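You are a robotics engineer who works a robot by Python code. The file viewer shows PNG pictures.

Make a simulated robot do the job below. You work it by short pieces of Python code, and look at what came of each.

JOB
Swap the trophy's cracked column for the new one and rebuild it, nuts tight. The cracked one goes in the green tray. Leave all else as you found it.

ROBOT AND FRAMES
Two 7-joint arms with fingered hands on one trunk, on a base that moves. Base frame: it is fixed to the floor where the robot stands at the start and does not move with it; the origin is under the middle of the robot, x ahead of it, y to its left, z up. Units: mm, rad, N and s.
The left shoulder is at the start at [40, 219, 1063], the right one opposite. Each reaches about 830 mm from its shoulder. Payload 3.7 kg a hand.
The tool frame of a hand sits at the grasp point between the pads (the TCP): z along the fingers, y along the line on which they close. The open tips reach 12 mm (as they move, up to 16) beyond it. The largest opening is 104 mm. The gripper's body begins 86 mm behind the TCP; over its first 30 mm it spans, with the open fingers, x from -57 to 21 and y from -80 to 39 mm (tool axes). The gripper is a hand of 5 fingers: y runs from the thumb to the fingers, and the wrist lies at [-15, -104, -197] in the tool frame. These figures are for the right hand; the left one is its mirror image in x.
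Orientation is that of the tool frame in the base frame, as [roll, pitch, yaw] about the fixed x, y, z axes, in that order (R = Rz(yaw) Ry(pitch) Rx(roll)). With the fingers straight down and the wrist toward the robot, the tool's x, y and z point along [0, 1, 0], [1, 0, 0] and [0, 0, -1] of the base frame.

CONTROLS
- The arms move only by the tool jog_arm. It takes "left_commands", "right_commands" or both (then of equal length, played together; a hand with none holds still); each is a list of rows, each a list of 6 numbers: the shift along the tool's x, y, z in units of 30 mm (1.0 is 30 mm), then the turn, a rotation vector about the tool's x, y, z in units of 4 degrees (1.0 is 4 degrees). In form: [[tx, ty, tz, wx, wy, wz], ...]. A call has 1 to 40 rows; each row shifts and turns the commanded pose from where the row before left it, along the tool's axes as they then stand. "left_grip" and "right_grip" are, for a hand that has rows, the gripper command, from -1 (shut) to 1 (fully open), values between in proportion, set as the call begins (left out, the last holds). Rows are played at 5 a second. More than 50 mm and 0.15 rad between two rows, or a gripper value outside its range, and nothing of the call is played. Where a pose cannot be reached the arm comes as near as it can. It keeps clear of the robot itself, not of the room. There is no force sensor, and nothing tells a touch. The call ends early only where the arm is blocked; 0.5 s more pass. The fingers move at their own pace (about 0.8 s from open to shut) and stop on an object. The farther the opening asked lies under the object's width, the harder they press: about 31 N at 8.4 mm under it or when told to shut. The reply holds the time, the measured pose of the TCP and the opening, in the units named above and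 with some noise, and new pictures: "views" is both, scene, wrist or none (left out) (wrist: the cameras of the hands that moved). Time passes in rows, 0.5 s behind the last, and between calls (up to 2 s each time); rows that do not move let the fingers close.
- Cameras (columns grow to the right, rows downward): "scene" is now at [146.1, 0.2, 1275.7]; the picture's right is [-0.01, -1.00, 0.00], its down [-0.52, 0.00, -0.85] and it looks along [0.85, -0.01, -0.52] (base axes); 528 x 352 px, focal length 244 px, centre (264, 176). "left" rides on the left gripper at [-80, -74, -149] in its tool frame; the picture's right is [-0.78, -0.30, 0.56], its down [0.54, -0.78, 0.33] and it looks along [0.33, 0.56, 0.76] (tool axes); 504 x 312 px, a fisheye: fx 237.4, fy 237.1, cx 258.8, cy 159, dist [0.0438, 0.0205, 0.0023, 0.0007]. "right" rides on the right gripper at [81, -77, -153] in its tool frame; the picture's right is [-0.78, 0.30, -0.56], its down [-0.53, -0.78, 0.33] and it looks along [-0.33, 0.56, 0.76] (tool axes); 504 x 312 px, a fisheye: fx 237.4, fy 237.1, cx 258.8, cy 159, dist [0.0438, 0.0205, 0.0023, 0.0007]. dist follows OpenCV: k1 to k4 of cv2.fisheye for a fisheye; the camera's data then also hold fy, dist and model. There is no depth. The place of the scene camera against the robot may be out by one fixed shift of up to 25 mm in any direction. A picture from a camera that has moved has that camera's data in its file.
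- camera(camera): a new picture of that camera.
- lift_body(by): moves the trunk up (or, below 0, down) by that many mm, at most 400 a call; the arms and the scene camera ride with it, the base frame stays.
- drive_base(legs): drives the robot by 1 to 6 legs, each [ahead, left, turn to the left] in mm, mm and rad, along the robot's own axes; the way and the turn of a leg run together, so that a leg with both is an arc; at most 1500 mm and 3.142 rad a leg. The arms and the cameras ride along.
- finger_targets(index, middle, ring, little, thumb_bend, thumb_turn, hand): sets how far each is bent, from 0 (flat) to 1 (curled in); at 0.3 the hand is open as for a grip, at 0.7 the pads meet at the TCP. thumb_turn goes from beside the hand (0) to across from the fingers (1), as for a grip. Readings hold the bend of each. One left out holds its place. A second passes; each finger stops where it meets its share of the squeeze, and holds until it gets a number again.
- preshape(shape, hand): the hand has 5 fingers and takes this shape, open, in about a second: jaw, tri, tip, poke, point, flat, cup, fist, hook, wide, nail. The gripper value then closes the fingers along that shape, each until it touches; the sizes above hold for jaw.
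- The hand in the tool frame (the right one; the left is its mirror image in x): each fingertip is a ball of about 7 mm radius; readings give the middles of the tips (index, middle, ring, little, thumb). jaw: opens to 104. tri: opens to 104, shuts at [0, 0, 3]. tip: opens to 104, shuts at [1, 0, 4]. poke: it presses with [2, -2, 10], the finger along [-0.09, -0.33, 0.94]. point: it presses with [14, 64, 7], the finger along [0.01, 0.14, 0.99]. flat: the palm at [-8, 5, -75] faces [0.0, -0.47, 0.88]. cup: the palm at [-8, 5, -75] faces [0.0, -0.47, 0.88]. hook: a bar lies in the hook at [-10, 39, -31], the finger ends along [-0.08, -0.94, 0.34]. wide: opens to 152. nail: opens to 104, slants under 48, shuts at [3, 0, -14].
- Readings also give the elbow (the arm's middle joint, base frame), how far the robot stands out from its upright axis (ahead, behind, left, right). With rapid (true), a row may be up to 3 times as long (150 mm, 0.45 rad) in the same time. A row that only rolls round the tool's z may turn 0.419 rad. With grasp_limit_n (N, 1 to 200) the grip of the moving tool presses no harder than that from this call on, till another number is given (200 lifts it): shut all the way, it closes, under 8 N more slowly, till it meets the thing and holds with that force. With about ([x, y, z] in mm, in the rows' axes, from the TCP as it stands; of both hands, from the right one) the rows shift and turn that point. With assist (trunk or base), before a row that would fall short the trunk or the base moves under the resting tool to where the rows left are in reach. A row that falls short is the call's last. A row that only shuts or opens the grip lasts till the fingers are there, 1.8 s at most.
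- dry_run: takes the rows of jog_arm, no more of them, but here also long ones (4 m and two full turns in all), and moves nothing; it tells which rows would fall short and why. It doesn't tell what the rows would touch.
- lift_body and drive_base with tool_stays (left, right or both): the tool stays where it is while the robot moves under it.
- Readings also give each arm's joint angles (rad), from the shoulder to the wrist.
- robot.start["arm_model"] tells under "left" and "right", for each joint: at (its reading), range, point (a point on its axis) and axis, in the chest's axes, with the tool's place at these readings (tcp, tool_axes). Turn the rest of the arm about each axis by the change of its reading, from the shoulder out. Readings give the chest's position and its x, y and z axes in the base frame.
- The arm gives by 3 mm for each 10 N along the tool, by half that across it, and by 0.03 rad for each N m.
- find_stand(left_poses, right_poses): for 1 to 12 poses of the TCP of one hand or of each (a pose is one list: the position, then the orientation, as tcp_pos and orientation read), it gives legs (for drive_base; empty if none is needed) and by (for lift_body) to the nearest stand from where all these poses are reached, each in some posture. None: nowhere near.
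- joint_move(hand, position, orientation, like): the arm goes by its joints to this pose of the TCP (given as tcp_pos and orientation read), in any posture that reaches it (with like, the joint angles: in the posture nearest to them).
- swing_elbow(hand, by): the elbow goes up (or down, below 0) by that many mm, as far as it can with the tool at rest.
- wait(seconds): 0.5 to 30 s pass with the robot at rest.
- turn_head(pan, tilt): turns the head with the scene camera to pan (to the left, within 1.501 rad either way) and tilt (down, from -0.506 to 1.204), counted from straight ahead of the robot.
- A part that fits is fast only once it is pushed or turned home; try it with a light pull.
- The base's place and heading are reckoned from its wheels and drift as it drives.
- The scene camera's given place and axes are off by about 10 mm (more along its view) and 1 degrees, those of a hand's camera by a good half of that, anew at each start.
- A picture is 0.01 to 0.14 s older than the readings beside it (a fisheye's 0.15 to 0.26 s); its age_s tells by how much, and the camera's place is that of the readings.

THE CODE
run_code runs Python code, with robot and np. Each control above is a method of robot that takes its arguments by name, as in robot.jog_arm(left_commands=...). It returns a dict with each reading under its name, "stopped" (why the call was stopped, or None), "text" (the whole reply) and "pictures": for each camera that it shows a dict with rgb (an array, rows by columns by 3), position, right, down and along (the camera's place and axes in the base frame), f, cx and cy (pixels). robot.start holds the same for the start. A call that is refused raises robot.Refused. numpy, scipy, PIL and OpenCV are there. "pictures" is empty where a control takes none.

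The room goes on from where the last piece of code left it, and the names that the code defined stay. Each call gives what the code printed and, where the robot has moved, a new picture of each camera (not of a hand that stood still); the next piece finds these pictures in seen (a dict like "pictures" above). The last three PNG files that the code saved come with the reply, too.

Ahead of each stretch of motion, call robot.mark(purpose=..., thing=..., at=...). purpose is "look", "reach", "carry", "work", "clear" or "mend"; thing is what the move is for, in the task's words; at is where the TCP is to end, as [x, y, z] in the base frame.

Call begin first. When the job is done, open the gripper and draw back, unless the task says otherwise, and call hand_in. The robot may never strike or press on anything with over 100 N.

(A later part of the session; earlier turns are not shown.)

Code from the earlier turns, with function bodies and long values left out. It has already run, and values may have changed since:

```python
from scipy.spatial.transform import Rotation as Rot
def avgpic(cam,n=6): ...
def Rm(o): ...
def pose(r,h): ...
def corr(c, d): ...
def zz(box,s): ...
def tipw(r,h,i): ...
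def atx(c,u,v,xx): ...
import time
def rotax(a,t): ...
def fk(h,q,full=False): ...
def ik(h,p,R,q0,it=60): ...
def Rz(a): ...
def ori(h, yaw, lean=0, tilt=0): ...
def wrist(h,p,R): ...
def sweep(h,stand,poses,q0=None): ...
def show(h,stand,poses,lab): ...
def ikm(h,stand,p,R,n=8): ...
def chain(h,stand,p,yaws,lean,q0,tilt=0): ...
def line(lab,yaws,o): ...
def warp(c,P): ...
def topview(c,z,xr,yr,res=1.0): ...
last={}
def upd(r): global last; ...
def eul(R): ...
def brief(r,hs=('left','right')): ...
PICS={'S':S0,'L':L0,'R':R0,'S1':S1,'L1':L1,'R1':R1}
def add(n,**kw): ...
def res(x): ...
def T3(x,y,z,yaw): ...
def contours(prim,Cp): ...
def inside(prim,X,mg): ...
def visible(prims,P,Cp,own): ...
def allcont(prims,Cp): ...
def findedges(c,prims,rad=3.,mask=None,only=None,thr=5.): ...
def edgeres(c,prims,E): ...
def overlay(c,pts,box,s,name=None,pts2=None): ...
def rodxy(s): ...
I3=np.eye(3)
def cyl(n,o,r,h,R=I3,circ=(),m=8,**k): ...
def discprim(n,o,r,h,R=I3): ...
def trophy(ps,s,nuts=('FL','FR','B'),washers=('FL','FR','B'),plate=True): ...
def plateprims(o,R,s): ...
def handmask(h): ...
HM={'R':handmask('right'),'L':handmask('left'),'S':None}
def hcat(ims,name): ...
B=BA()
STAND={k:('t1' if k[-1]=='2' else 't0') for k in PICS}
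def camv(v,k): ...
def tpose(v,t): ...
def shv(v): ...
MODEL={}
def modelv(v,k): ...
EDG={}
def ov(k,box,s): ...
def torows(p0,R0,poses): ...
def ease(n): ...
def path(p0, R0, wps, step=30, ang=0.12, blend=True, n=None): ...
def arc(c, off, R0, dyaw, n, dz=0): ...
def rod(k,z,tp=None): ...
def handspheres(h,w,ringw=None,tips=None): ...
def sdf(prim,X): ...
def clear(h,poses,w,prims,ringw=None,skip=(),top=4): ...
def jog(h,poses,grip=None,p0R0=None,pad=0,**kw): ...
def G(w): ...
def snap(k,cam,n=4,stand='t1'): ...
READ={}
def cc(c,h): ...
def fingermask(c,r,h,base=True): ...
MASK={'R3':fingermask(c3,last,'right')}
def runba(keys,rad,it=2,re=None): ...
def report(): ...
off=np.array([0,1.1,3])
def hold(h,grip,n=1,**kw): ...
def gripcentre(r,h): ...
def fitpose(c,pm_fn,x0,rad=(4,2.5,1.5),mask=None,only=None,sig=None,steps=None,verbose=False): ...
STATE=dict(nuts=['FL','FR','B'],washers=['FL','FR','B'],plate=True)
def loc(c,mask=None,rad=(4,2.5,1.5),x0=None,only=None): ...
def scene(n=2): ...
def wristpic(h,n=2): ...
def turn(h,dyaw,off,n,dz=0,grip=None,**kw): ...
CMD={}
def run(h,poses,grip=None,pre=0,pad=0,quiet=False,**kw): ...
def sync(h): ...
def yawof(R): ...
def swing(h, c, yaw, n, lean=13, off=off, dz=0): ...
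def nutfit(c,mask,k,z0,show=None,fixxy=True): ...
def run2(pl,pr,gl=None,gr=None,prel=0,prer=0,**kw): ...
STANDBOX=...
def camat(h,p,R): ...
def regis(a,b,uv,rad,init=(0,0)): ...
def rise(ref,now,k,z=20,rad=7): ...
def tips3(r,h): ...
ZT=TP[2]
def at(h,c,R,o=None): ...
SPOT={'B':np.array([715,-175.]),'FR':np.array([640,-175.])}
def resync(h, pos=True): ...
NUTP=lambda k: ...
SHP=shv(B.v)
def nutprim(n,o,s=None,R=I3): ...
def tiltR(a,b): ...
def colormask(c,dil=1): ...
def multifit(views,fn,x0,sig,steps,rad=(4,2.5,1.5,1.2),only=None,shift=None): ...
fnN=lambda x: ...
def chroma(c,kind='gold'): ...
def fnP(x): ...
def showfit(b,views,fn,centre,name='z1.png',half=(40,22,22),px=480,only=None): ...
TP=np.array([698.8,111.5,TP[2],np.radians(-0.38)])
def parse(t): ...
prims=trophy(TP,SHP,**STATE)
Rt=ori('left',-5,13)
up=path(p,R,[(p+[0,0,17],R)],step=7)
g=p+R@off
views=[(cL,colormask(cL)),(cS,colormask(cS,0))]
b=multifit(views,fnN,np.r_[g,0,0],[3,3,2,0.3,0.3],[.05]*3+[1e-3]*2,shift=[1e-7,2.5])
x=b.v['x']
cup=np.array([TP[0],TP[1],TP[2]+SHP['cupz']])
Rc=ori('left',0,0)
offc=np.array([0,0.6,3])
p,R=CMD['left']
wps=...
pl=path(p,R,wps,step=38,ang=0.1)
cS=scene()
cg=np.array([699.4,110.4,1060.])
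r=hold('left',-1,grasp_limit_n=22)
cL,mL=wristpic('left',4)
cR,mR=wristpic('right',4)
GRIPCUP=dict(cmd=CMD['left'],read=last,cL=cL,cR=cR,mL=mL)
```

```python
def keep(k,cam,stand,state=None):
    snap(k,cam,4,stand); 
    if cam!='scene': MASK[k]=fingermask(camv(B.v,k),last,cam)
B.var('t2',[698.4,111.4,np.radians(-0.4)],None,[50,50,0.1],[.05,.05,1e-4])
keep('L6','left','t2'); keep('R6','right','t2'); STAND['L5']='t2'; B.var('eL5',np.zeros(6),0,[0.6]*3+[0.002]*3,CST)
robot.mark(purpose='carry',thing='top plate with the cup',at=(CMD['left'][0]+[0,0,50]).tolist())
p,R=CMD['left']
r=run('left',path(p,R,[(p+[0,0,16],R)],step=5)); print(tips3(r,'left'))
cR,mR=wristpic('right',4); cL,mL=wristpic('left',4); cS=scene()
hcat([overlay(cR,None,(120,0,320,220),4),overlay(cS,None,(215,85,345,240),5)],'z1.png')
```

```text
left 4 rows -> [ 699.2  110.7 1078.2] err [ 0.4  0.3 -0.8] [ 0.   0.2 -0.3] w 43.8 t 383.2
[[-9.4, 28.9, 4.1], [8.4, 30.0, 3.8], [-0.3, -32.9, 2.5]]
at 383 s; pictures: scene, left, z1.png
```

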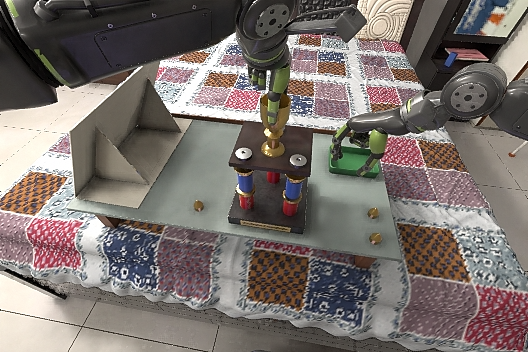

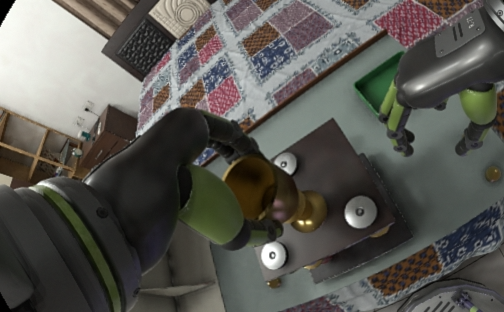

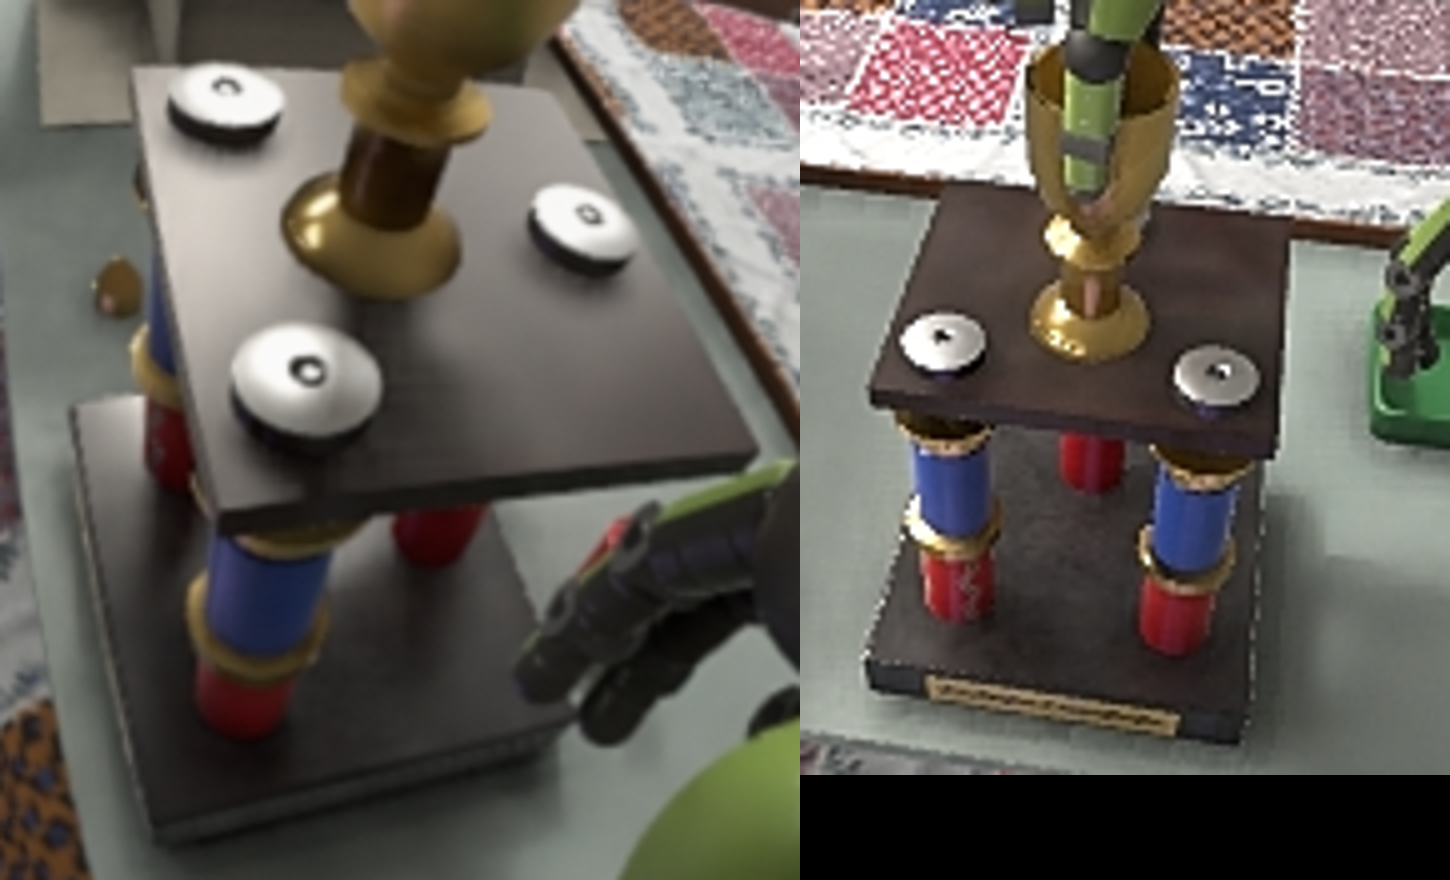

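```python
HW=8.5
def washprim(n,o,R=I3): return ('rev',n,np.array(o,float),R,np.array([[0,17.3],[HW,17.3]]),dict(sil=False,circ=[(HW-0.6,17.2)],mc=28))
WOFF={k:np.zeros(2) for k in ('FL','FR','B')}
def platemodel(x,woff=None):
    R=Rot.from_rotvec([x[3],x[4],0]).as_matrix()@Rz(x[5]); o=np.array(x[:3]); pm=plateprims(o,R,SHP); woff=WOFF if woff is None else woff
    for k,xy in rodxy(SHP).items(): pm.append(washprim('wash'+k,o+R@np.r_[xy+woff[k],0],R))
    return pm
def lower(tp): return trophy(tp,SHP,nuts=(),washers=(),plate=False)
PL=lambda s:s in ('plate','cup') or s[:4]=='wash'
def platefit(views,x0,shift,rad=(4,2.5,1.5,1.2),under=True):
    low=lower(TP) if under else []
    fn=lambda x:platemodel(x)+low
    b=multifit(views,fn,x0,[10,10,10,0.1,0.1,0.1],[.05]*3+[1e-4]*3,rad,PL,shift); x=b.v['x']
    print('plate',x[:3],'tilt/yaw',np.degrees(x[3:]).round(2).tolist(),'sd',b.sd['x'][:3].round(2).tolist(),np.degrees(b.sd['x'][3:]).round(2).tolist(),b.rms,[b.v['d%d'%i] for i in range(len(views))]); return b,fn
ZP=TP[2]+SHP['pz']
b,fn=platefit([(GRIPCUP['cR'],mR)],[698,111,ZP,0,0,TP[3]],None)
b,fn=platefit([(GRIPCUP['cL'],GRIPCUP['mL'])],[698,111,ZP,0,0,TP[3]],None)
b,fn=platefit([(cR,mR)],[698,111,ZP+15,0,0,TP[3]],None)
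b,fn=platefit([(cL,mL)],[698,111,ZP+15,0,0,TP[3]],None)
hcat([overlay(c_,None,(190,120,330,280),5) for c_ in (GRIPCUP['cL'],cL)],'z1.png')
```

```text
plate [697.7 110.7 962. ] tilt/yaw [-0.11, 0.24, -0.17] sd [0.18, 0.35, 0.36] [0.17, 0.16, 0.1] [0.48] [array([0., 0., 0.])]
plate [700.9 111.1 959.7] tilt/yaw [-0.12, -0.18, -0.44] sd [0.13, 0.12, 0.32] [0.12, 0.1, 0.09] [0.41] [array([0., 0., 0.])]
plate [697.7 110.3 975.6] tilt/yaw [-0.15, 0.25, -0.83] sd [0.16, 0.33, 0.31] [0.15, 0.14, 0.09] [0.49] [array([0., 0., 0.])]
plate [699.9 110.8 976.5] tilt/yaw [-0.15, 0.03, -1.18] sd [0.13, 0.12, 0.31] [0.15, 0.13, 0.09] [0.33] [array([0., 0., 0.])]
at 383 s; pictures: z1.png
```

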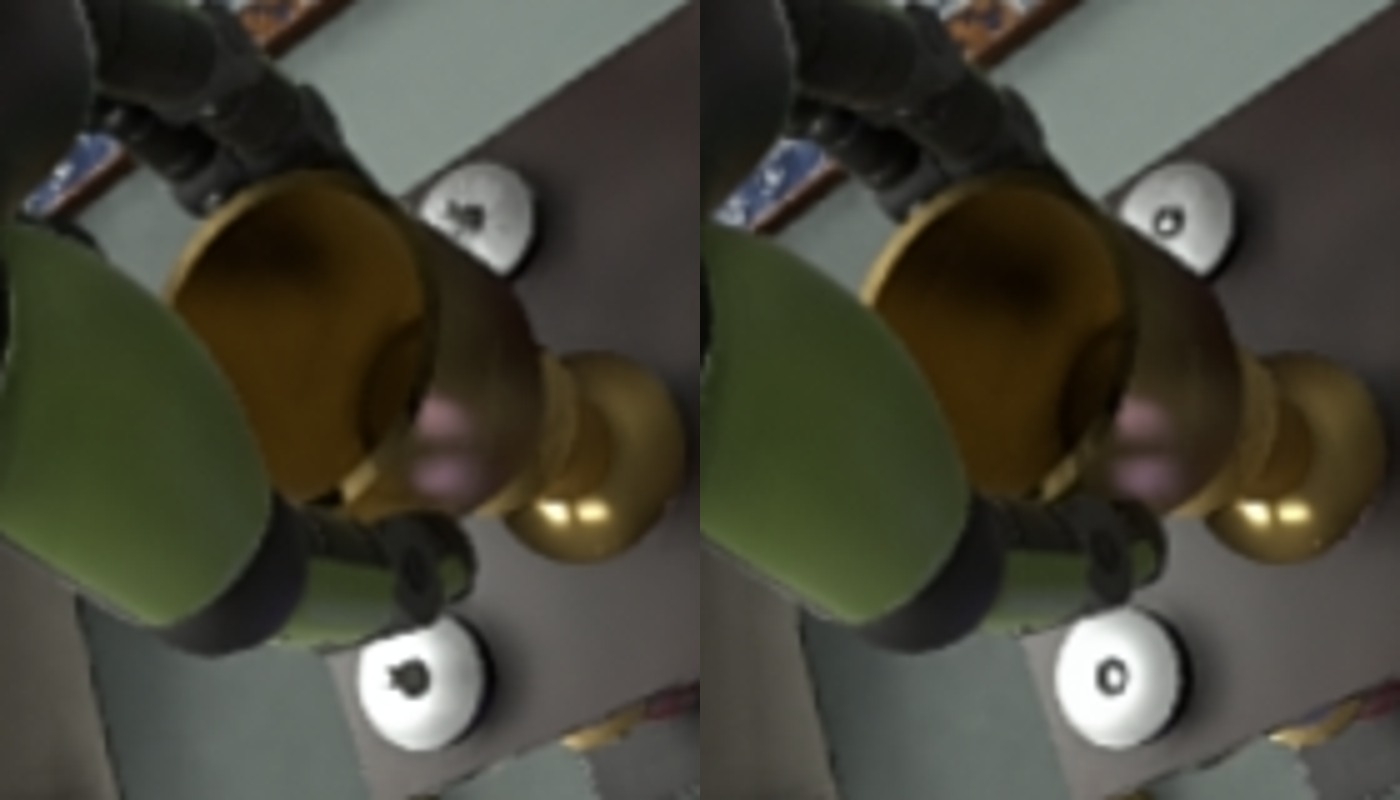

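```python
p,R=CMD['left']
r=run('left',path(p,R,[(p+[0,0,30],R)],step=7)); print(tips3(r,'left'))
cR,mR=wristpic('right',4); cL,mL=wristpic('left',4); cS=scene(4)
ALIGNED=dict(cR=cR,mR=mR,cL=cL,mL=mL,cS=cS,read=last,cmd=CMD['left'])
b,fn=platefit([(cR,mR)],[698,111,ZP+45,0,0,TP[3]],None)
b,fn=platefit([(cL,mL)],[699,111,ZP+45,0,0,TP[3]],None); XPL=b.v['x'].copy()
b,fn=platefit([(cS,None)],[698,111,ZP+45,0,0,TP[3]],None)
hcat([overlay(cR,None,(120,0,320,220),4),overlay(cS,None,(215,70,345,240),5)],'z1.png')
```

```text
left 6 rows -> [ 698.7  112.2 1108.9] err [-0.1  1.8 -0.1] [ 0.   0.2 -0.3] w 43.8 t 384.7
[[-9.4, 28.9, 4.1], [8.4, 30.0, 3.8], [-0.3, -32.9, 2.5]]
plate [ 697.1  108.5 1007. ] tilt/yaw [-1.13, 0.19, -0.99] sd [0.16, 0.3, 0.25] [0.14, 0.12, 0.1] [0.47] [array([0., 0., 0.])]
plate [ 699.7  109.  1006.2] tilt/yaw [-0.89, -0.14, -1.28] sd [0.13, 0.11, 0.3] [0.12, 0.11, 0.09] [0.36] [array([0., 0., 0.])]
plate [ 698.   109.8 1007.2] tilt/yaw [-1.05, 0.05, -1.03] sd [0.59, 0.16, 0.46] [0.12, 0.18, 0.19] [0.37] [array([0., 0., 0.])]
at 385 s; pictures: scene, left, z1.png
```

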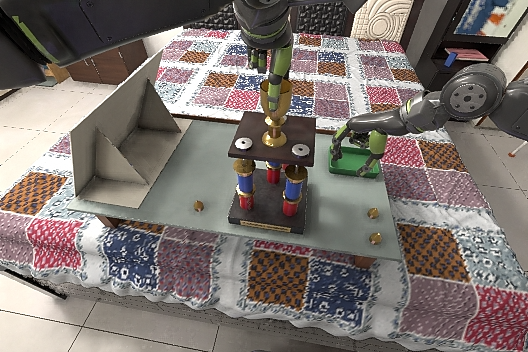

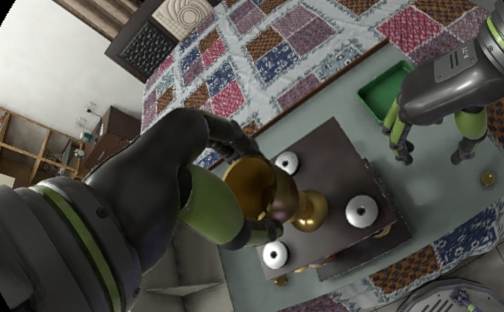

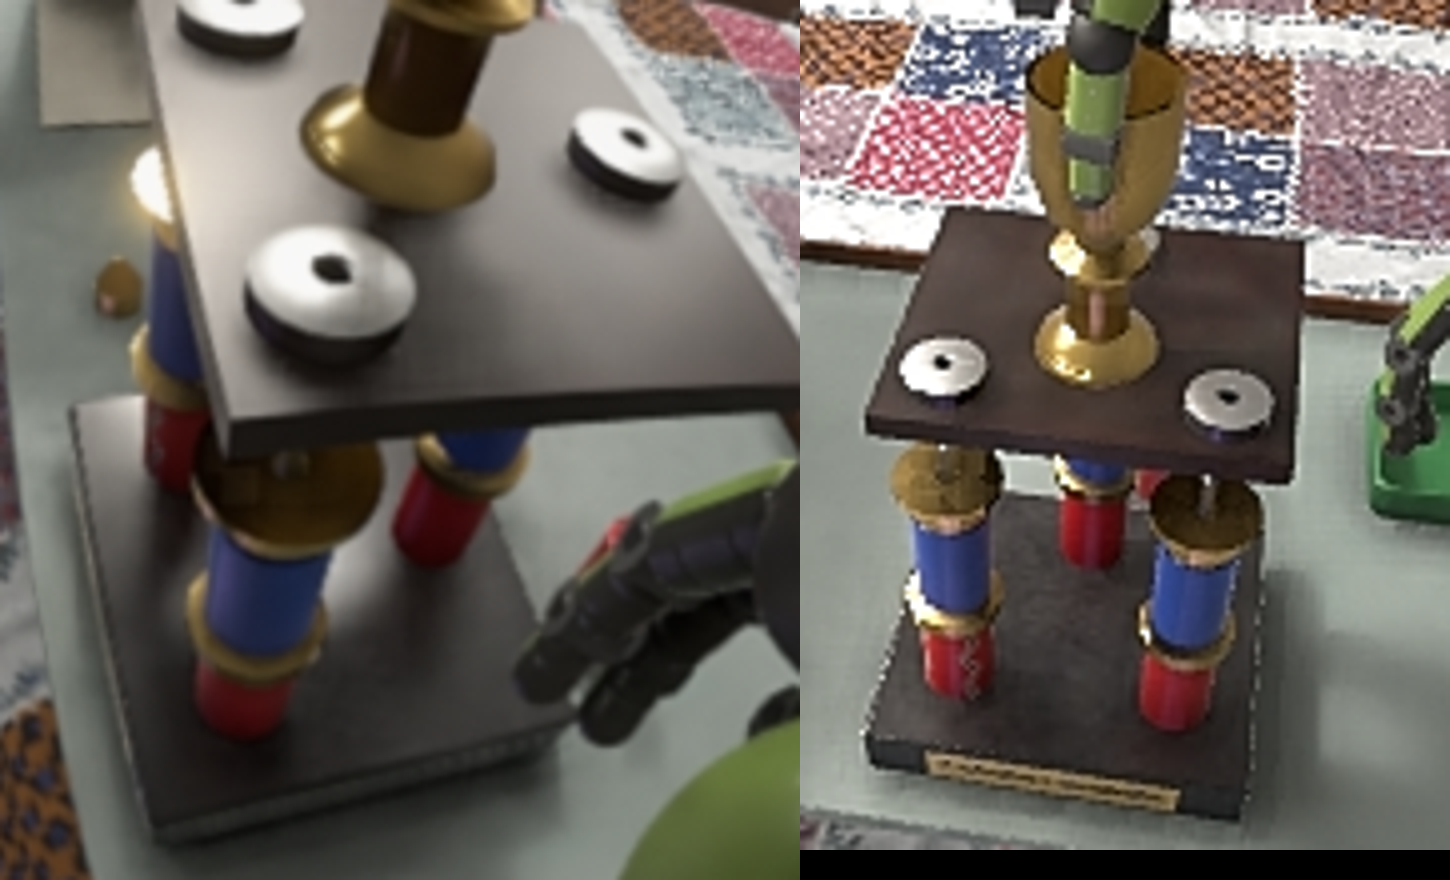

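```python
STATE=dict(nuts=[],washers=[],plate=False); prims=trophy(TP,SHP,**STATE)
p,R=CMD['left']; Rl=rotax([1,0,0],np.radians(1.0))@R
pd=np.array([768,355,p[2]-(1006.8-11.2-ZT)+14])
wps=[(p+[10,60,10],Rl),(np.array([755,310,p[2]+5]),Rl),(np.array([768,352,p[2]-50]),Rl),(pd,Rl)]
pl=path(p,R,wps,step=30)
print(len(pl),pd,clear('left',pl,60,prims+STANDBOX+[NUTP('FL')],0)); print(robot.dry_run(left_commands=torows(p,R,pl+[(pd-[0,0,16],Rl)]))['text'][:60])
robot.mark(purpose='carry',thing='top plate with the cup',at=(pd-[0,0,14]).tolist())
r=run('left',pl); print(tips3(r,'left'),r['left_joint angles'])
cL,mL=wristpic('left',4); cS=scene(4); p,R=pose(last,'left')
x0=[p[0]+1,p[1]-1,p[2]-102.7,0,0,np.radians(-1)]
b,fn=platefit([(cL,mL)],x0,None); b,fn=platefit([(cS,None)],x0,None)
keep('R7','right','t2'); keep('S7','scene','t2'); PICS['S7']=corr(PICS['S7'],B.v['eS2'])
cR=camv(B.v,'R7'); overlay(cR,None,(130,0,290,215),6,'z1.png')
```

```text
17 [768.  355.  896.9] [(82.7, 'easel', 16, [48.0, 27.0, -95.0]), (105.8, 'easelfoot', 16, [28.0, 7.0, 0.0]), (106.6, 'capFL', 16, [-81.0, -77.0, -153.0]), (116.1, 'table', 16, [11.0, 37.0, 4.0])]
every row is in reach
left fingertips at the last pose, as n
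left 17 rows -> [770.1 354.3 896.1] err [ 2.1 -0.7 -0.8] [ 0.2 -0.1 -0.1] w 43.7 t 388.8
[[-8.1, 29.8, 3.9], [8.6, 29.8, 3.5], [-0.3, -32.9, 2.5]] [1.482, 0.195, -1.621, 0.883, 1.311, -0.848, 0.361]
plate [768.7 355.8 794.1] tilt/yaw [1.05, -0.22, 0.08] sd [0.14, 0.13, 0.34] [0.12, 0.12, 0.1] [0.42] [array([0., 0., 0.])]
plate [767.6 355.4 797.2] tilt/yaw [0.59, -0.04, 0.12] sd [1.01, 0.62, 1.15] [0.19, 0.23, 0.25] [0.39] [array([0., 0., 0.])]
at 389 s; pictures: scene, left, z1.png
```

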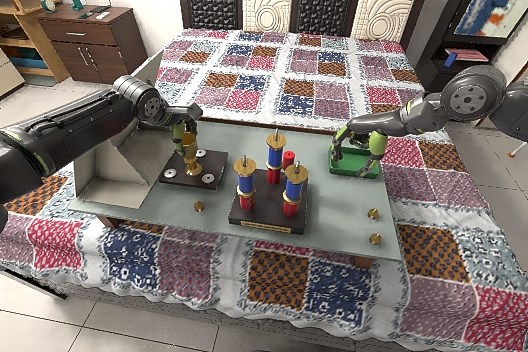

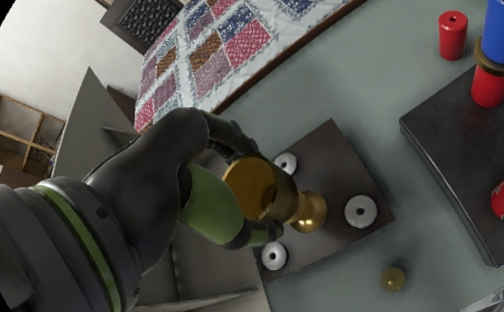

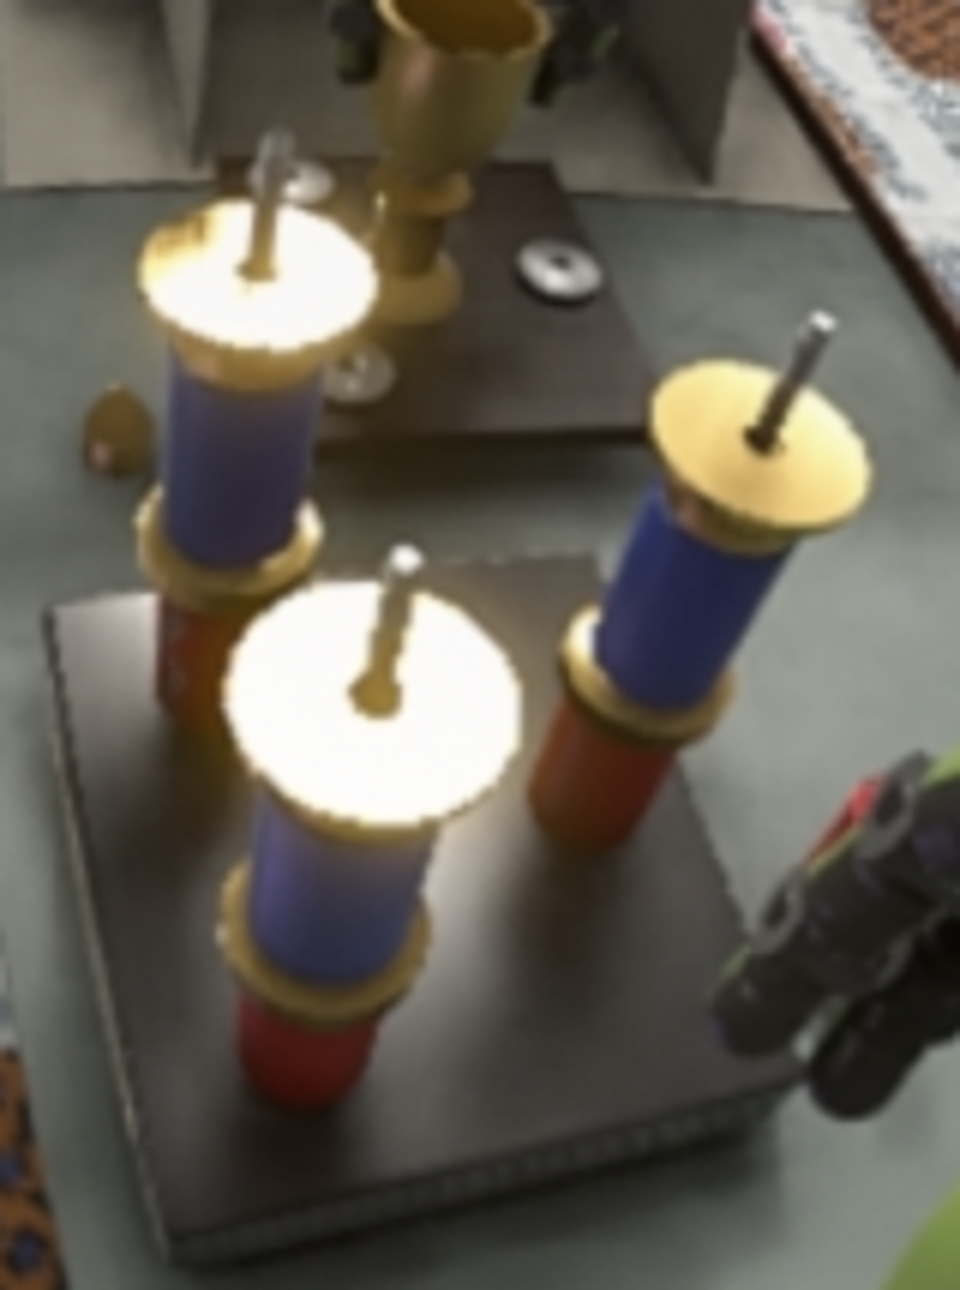

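```python
keep('L7','left','t2')
p,R=CMD['left']
r=run('left',path(p,R,[(p+[0,0,-16],rotax([1,0,0],np.radians(-0.6))@R)],step=5)); print(tips3(r,'left'))
cL,mL=wristpic('left',4); cS=scene(4); p,R=pose(last,'left'); PLATEDOWN=dict(cmd=CMD['left'],read=last,cL=cL)
x0=[768,355,781,0,0,0]
b,fn=platefit([(cL,mL)],x0,None); XD=b.v['x'].copy(); b,fn=platefit([(cS,None)],x0,None); XDS=b.v['x'].copy()
hcat([overlay(PICS['L5'],None,(330,0,504,150),5),overlay(cS,None,(220,118,320,228),6)],'z1.png')
```

```text
left 4 rows -> [768.6 355.5 879.8] err [ 0.6  0.5 -1.1] [ 0.3  0.  -0.3] w 43.5 t 389.9
[[-8.1, 29.8, 3.9], [8.6, 29.8, 3.5], [-0.3, -32.9, 2.5]]
plate [769.9 355.8 778. ] tilt/yaw [0.54, -0.27, -0.5] sd [0.13, 0.13, 0.32] [0.12, 0.11, 0.1] [0.38] [array([0., 0., 0.])]
plate [767.9 356.1 779. ] tilt/yaw [0.55, 0.15, -1.14] sd [1.01, 0.62, 1.19] [0.19, 0.24, 0.25] [0.34] [array([0., 0., 0.])]
at 390 s; pictures: scene, left, z1.png
```

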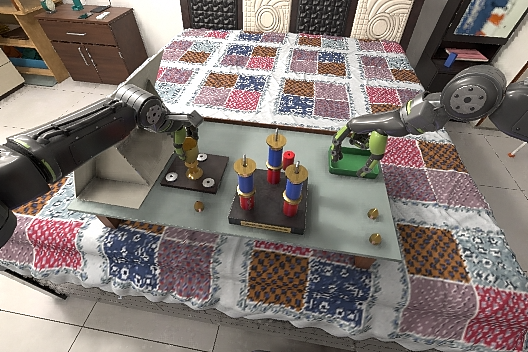

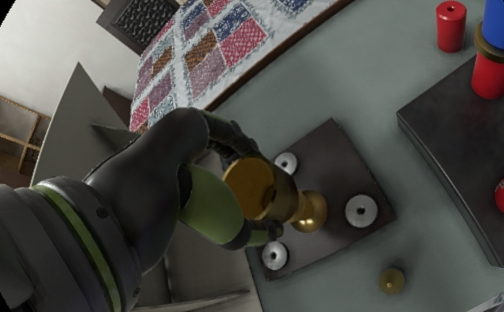

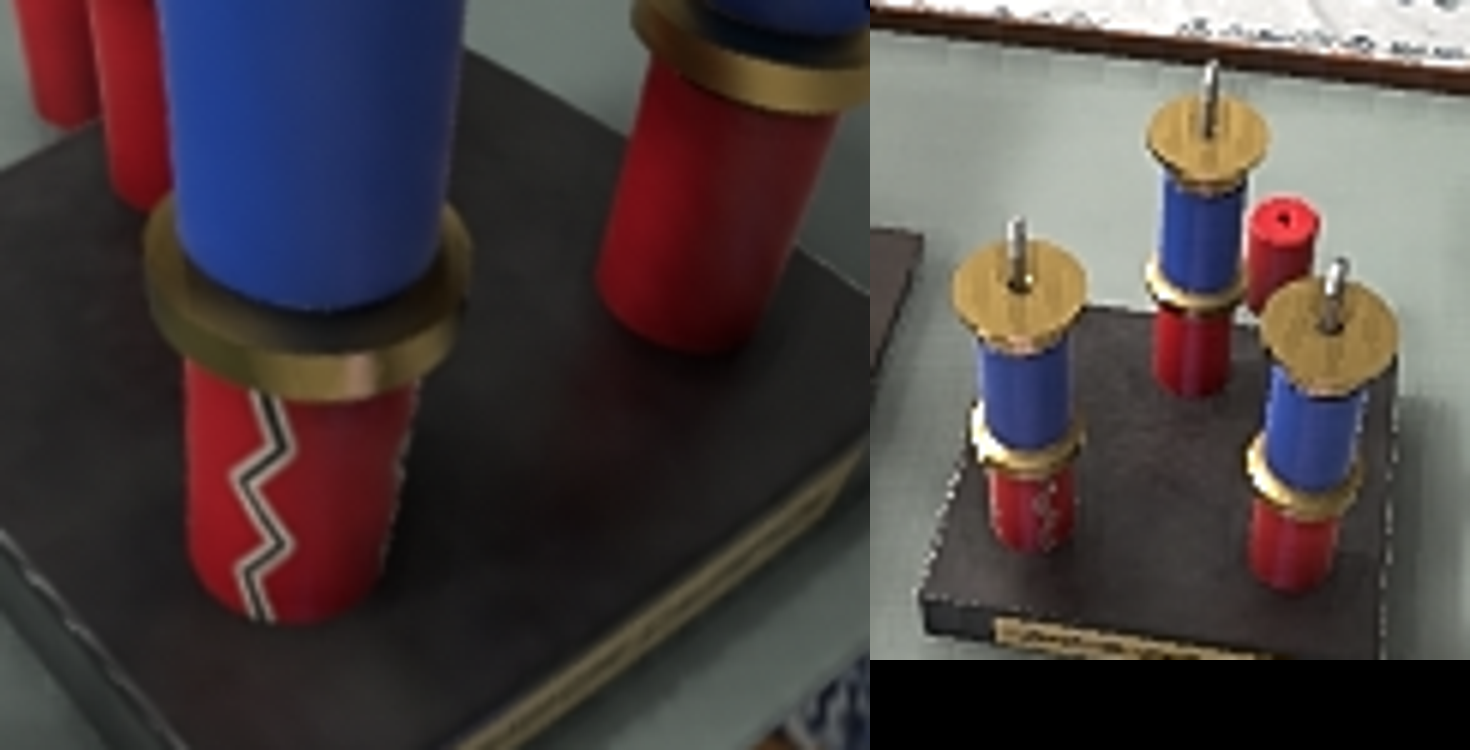

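```python
new=dict(hred=58,hring=8,rring=22.6,hblue=62,capr=23.5,capb=15,rodz=215,rodr=3,hole=4.2)
old=shv(B.v); old.update(new); SK=list(old); B.var('sh',[old[k] for k in SK],None,[0.01 if k in ('n0','n1','n2','n3','nh','hw','rw') else 4 for k in SK])
def colprim(n,o,h,r,R=I3,top=True,bot=True,hole=0,m=10): return cyl(n,o,r,h,R,([(0.2,r)] if bot else [])+([(h,r)] if top else [])+([(h,hole)] if hole else []),m=m,mc=28)
def capprim(n,o,s,R=I3):
    h=s['pz']-s['pt']-s['bh']-s['hred']-s['hring']-s['hblue']
    return ('rev',n,np.array(o,float),R,np.array([[0,s['capb']],[h*0.5,s['capb']+1.5],[h-2,s['capr']-0.5],[h,s['capr']]]),dict(sil=False,circ=[(h-0.3,s['capr']),(h,s['hole'])],mc=28))
def trophy(ps,s,nuts=('FL','FR','B'),washers=('FL','FR','B'),plate=True,gone=()):
    R=Rz(ps[3]); o=np.array(ps[:3],float); W=lambda x,y,z:o+R@np.array([x,y,z]); pm=[]
    pm.append(('box','base',R,W((s['bx0']+s['bx1'])/2,0,s['bh']/2),[(s['bx1']-s['bx0'])/2,s['by'],s['bh']/2]))
    for k,(x,y) in rodxy(s).items():
        z=s['bh']; g=gone if k=='FL' else ()
        if 'red' not in g: pm.append(colprim('red'+k,W(x,y,z),s['hred'],s['rc'],R,top='ring' in g))
        z+=s['hred']
        if 'ring' not in g: pm.append(colprim('ring'+k,W(x,y,z),s['hring'],s['rring'],R,m=1))
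        z+=s['hring']
        if 'blue' not in g: pm.append(colprim('blue'+k,W(x,y,z),s['hblue'],s['rc'],R,top='cap' in g))
        z+=s['hblue']
        if 'cap' not in g: pm.append(capprim('cap'+k,W(x,y,z),s,R))
        if k not in nuts:
            z0=s['bh'] if 'red' in g else s['bh']+s['hred'] if 'ring' in g else s['bh']+s['hred']+s['hring'] if 'blue' in g else z if 'cap' in g else s['pz']-s['pt'] if not plate else s['pz']+HW
            pm.append(cyl('rod'+k,W(x,y,z0),s['rodr'],s['rodz']-z0,R,[(s['rodz']-z0,s['rodr'])],m=24 if g else 6,mc=8))
        if k in washers: pm.append(washprim('wash'+k,W(x,y,s['pz']),R))
        if k in nuts: pm.append(nutprim('nut'+k,W(x,y,s['pz']+HW+0.5),s,R))
    if plate: pm+=plateprims(W(0,0,s['pz']),R,s)
    return pm
for k in ('L5','L6','R6'): MODEL[k]=lambda v:trophy(tpose(v,'t2'),shv(v),nuts=())
for k in ('R7','S7','L7'): MODEL[k]=lambda v:trophy(tpose(v,'t2'),shv(v),nuts=(),washers=(),plate=False)
MASK['S7']=None; EDG.clear()
t0=time.time()
for rad in (3,2): runba(list(PICS),rad,1)
print(time.time()-t0); report()
def ov(k,box,s): 
    E=findedges(camv(B.v,k),modelv(B.v,k),1.5,MASK.get(k,HM[k[0]])); return overlay(PICS[k],E['shown'],box,s)
hcat([ov('R7',(130,10,280,215),5),ov('L5',(330,0,504,190),5)],'z1.png')
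```

```text
{'S': 0.65, 'L': 1.04, 'R': 0.81, 'S1': 0.58, 'L1': 0.78, 'R1': 0.69, 'S2': 0.71, 'R2': 0.51, 'L2': 0.32, 'R3': 0.36, 'L3': 1.19, 'R4': 1.18, 'L5': 1.87, 'L6': 1.89, 'R6': 1.16, 'R7': 1.17, 'S7': 1.07, 'L7': 1.21}
{'S': 0.64, 'L': 0.96, 'R': 0.8, 'S1': 0.57, 'L1': 0.65, 'R1': 0.62, 'S2': 0.58, 'R2': 0.5, 'L2': 0.39, 'R3': 0.39, 'L3': 0.98, 'R4': 0.89, 'L5': 1.27, 'L6': 1.19, 'R6': 0.83, 'R7': 0.75, 'S7': 0.77, 'L7': 0.71}
36.90058445930481
S [ -7.4 -18.3   9.5] [0.24, 1.66, 0.19] sd [1.  1.  0.9]
L [  0.6   6.9 -17.6] [-0.07, -0.03, 0.1] sd [0.5 0.5 0.6]
R [ 5.  -0.5 -1.9] [-0.04, -0.34, -0.01] sd [0.4 0.4 0.6]
{'bx0': -78.9, 'bx1': 101.5, 'by': 98.5, 'bh': 31.4, 'px0': -57.9, 'px1': 91.3, 'py': 84.6, 'pz': 193.2, 'pt': 11.1, 'rr': 65.8, 'rc': 17.6, 'hred': 59.9, 'hring': 6.9, 'rring': 22.5, 'hblue': 62.0, 'rw': 17.4, 'hw': 9.5, 'n0': 12.8, 'n1': 12.9, 'n2': 12.1, 'n3': 6.9, 'nh': 34.1, 'cupz': 312.6, 'cupr': 29.0, 'cupi': 25.8, 'footr': 25.8, 'capr': 25.2, 'capb': 15.0, 'rodz': 216.4, 'rodr': 2.7, 'hole': 4.4}
t0 [702.  110.7 768.9] -0.01 [0.7 0.5 0. ] [0.8]
t1 [701.6 109.8 768.9] -0.11 [0.3 0.3 0. ] [0.8]
t2 [698.3 111.3 768.9] -0.43 [0.5 0.5 0. ] [0.8]
at 390 s; pictures: z1.png
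```

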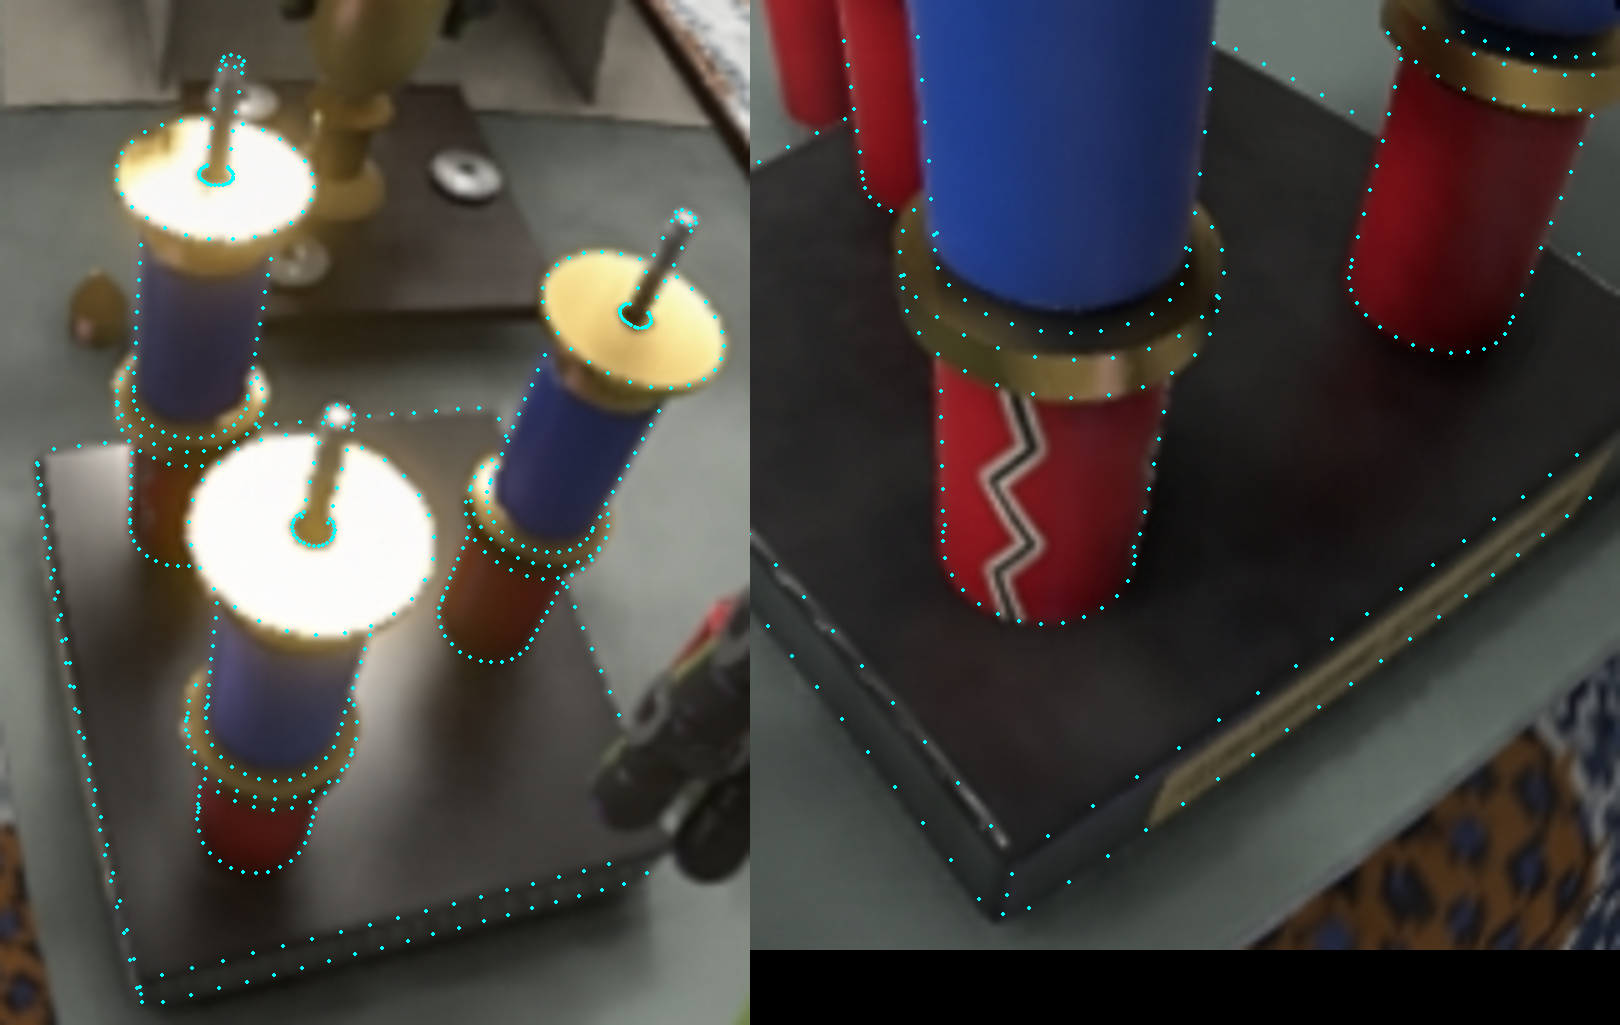

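```python
old=shv(B.v); old.update(hring=11,band0=0.,band1=7.,hblue=60); SK=list(old)
B.var('sh',[old[k] for k in SK],None,[0.01 if k in ('n0','n1','n2','n3','nh','hw','rw','band0') else 4 for k in SK])
def ringprim(n,o,s,R=I3,free=False):
    pr=np.array([[min(0,s['band0']-0.1),s['rring']-(0.1 if s['band0']<0.5 else 4)],[s['band0']+0.01,s['rring']],[s['band1'],s['rring']],[s['hring'],s['rc']]])
    return ('rev',n,np.array(o,float),R,pr,dict(sil=False,circ=[(s['band0']+0.2,s['rring']),(s['band1'],s['rring'])]+([(s['hring'],s['hole'])] if free else []),mc=28))
src=None
def trophy(ps,s,nuts=('FL','FR','B'),washers=('FL','FR','B'),plate=True,gone=()):
    R=Rz(ps[3]); o=np.array(ps[:3],float); W=lambda x,y,z:o+R@np.array([x,y,z]); pm=[]
    pm.append(('box','base',R,W((s['bx0']+s['bx1'])/2,0,s['bh']/2),[(s['bx1']-s['bx0'])/2,s['by'],s['bh']/2]))
    for k,(x,y) in rodxy(s).items():
        z=s['bh']; g=gone if k=='FL' else ()
        if 'red' not in g: pm.append(colprim('red'+k,W(x,y,z),s['hred'],s['rc'],R,top='ring' in g))
        z+=s['hred']
        if 'ring' not in g: pm.append(ringprim('ring'+k,W(x,y,z),s,R))
        z+=s['hring']
        if 'blue' not in g: pm.append(colprim('blue'+k,W(x,y,z),s['hblue'],s['rc'],R,top='cap' in g))
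        z+=s['hblue']
        if 'cap' not in g: pm.append(capprim('cap'+k,W(x,y,z),s,R))
        if k not in nuts:
            z0=s['bh'] if 'red' in g else s['bh']+s['hred'] if 'ring' in g else s['bh']+s['hred']+s['hring'] if 'blue' in g else z if 'cap' in g else s['pz']-s['pt'] if not plate else s['pz']+HW
            pm.append(cyl('rod'+k,W(x,y,z0),s['rodr'],s['rodz']-z0,R,[(s['rodz']-z0,s['rodr'])],m=24 if g else 6,mc=8))
        if k in washers: pm.append(washprim('wash'+k,W(x,y,s['pz']),R))
        if k in nuts: pm.append(nutprim('nut'+k,W(x,y,s['pz']+HW+0.5),s,R))
    if plate: pm+=plateprims(W(0,0,s['pz']),R,s)
    return pm
for rad in (2,1.5,1.5): runba(list(PICS),rad,1)
report()
for k in PICS: print(k,B.v['e'+k][:3],(B.v['e'+k][3:]*1000),end=' | ')
TP=tpose(B.v,'t2'); SHP=shv(B.v); ZT=TP[2]
views=[(camv(B.v,k),MASK.get(k)) for k in ('L7','R2','S7')]
others=trophy(TP,SHP,**STATE)
fnC=lambda x:[colprim('new',[x[0],x[1],ZT],x[2],x[3],hole=x[4])]+others
b=multifit(views,fnC,[853,78,58,17.5,4.3],[10,10,10,2,2],0.05,only=lambda s:s=='new',shift=[0.7]*3); print(b.v['x'],b.sd['x'],b.rms); NEW=b.v['x'].copy()
showfit(b,views,fnC,np.r_[NEW[:2],ZT+30],half=(32,20,16),only=lambda s:s=='new',name='z2.png')
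hcat([ov('R7',(130,10,280,215),5),ov('L5',(330,0,504,190),5)],'z1.png')
```

```text
{'S': 0.6, 'L': 0.95, 'R': 0.75, 'S1': 0.54, 'L1': 0.64, 'R1': 0.58, 'S2': 0.56, 'R2': 0.51, 'L2': 0.44, 'R3': 0.43, 'L3': 0.82, 'R4': 0.84, 'L5': 1.11, 'L6': 1.08, 'R6': 0.69, 'R7': 0.58, 'S7': 0.68, 'L7': 0.53}
{'S': 0.56, 'L': 0.76, 'R': 0.68, 'S1': 0.49, 'L1': 0.52, 'R1': 0.54, 'S2': 0.5, 'R2': 0.53, 'L2': 0.51, 'R3': 0.43, 'L3': 0.69, 'R4': 0.58, 'L5': 0.76, 'L6': 0.65, 'R6': 0.57, 'R7': 0.49, 'S7': 0.62, 'L7': 0.45}
{'S': 0.54, 'L': 0.66, 'R': 0.68, 'S1': 0.5, 'L1': 0.49, 'R1': 0.52, 'S2': 0.49, 'R2': 0.55, 'L2': 0.54, 'R3': 0.42, 'L3': 0.65, 'R4': 0.48, 'L5': 0.69, 'L6': 0.61, 'R6': 0.6, 'R7': 0.48, 'S7': 0.59, 'L7': 0.52}
S [ -7.7 -17.7   8.9] [0.28, 1.69, 0.18] sd [1.  1.  0.9]
L [  0.6   6.6 -18.4] [-0.17, -0.07, 0.13] sd [0.5 0.5 0.6]
R [ 4.7 -0.5 -2. ] [-0.06, -0.32, -0.04] sd [0.4 0.4 0.6]
{'bx0': -78.9, 'bx1': 101.6, 'by': 98.8, 'bh': 32.0, 'px0': -58.1, 'px1': 91.4, 'py': 84.6, 'pz': 193.7, 'pt': 11.1, 'rr': 65.9, 'rc': 17.6, 'hred': 61.0, 'hring': 11.4, 'rring': 22.9, 'hblue': 60.0, 'rw': 17.4, 'hw': 9.5, 'n0': 12.8, 'n1': 12.9, 'n2': 12.1, 'n3': 6.9, 'nh': 34.1, 'cupz': 313.1, 'cupr': 29.0, 'cupi': 25.8, 'footr': 25.8, 'capr': 25.3, 'capb': 15.0, 'rodz': 217.1, 'rodr': 2.5, 'hole': 4.5, 'band0': -0.0, 'band1': 8.1}
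t0 [702.1 110.8 768.2] -0.01 [0.6 0.5 0. ] [0.8]
t1 [701.2 109.9 768.2] -0.06 [0.3 0.3 0. ] [0.8]
t2 [698.2 111.3 768.2] -0.44 [0.5 0.5 0. ] [0.8]
S [-0.1 -0.1 -0. ] [-0.1  0.3  0.1] | L [ 0.6  0.3 -0.1] [1.  0.6 0.9] | R [0.5 0.  0. ] [ 2.5 -1.   0.6] | S1 [-0.   0.1  0.1] [0.1 0.  0.5] | L1 [-0.3 -0.1  0.2] [ 0.3 -0.7 -0.7] | R1 [ 0.1  0.1 -0.1] [-1.   0.7 -1.5] | S2 [-0.3  1.5 -2.7] [0.6 0.2 0.2] | R2 [-0.2 -0.1 -0.3] [-1.1 -1.   0.6] | L2 [-0.1  0.1  0.2] [-0.9 -1.4  0.6] | R3 [-0.2  0.7  0.3] [-0.9 -0.5 -0.6] | L3 [-0.2 -0.5  1. ] [-1.1  0.8 -1.5] | R4 [-0.9 -0.3 -0.3] [-0.2  1.5 -1.2] | L5 [ 0.2 -0.7 -0.7] [3.  0.8 0.5] | L6 [ 0.1  0.7 -0.9] [-1.1 -0.2  0. ] | R6 [ 0.2 -0.   0.1] [0.7 0.5 1.5] | R7 [ 0.6 -0.4  0.2] [-0.1 -0.5  0.5] | S7 [ 0.1 -0.  -0. ] [ 0.   0.1 -0.5] | L7 [-0.3  0.2  0.3] [-1.3 -0.1  0.2] | [852.1  75.9  56.3  17.3   3.3] [0.5 0.5 0.4 0.1 0.2] [0.45, 0.47, 0.52]
at 390 s; pictures: z2.png, z1.png
```

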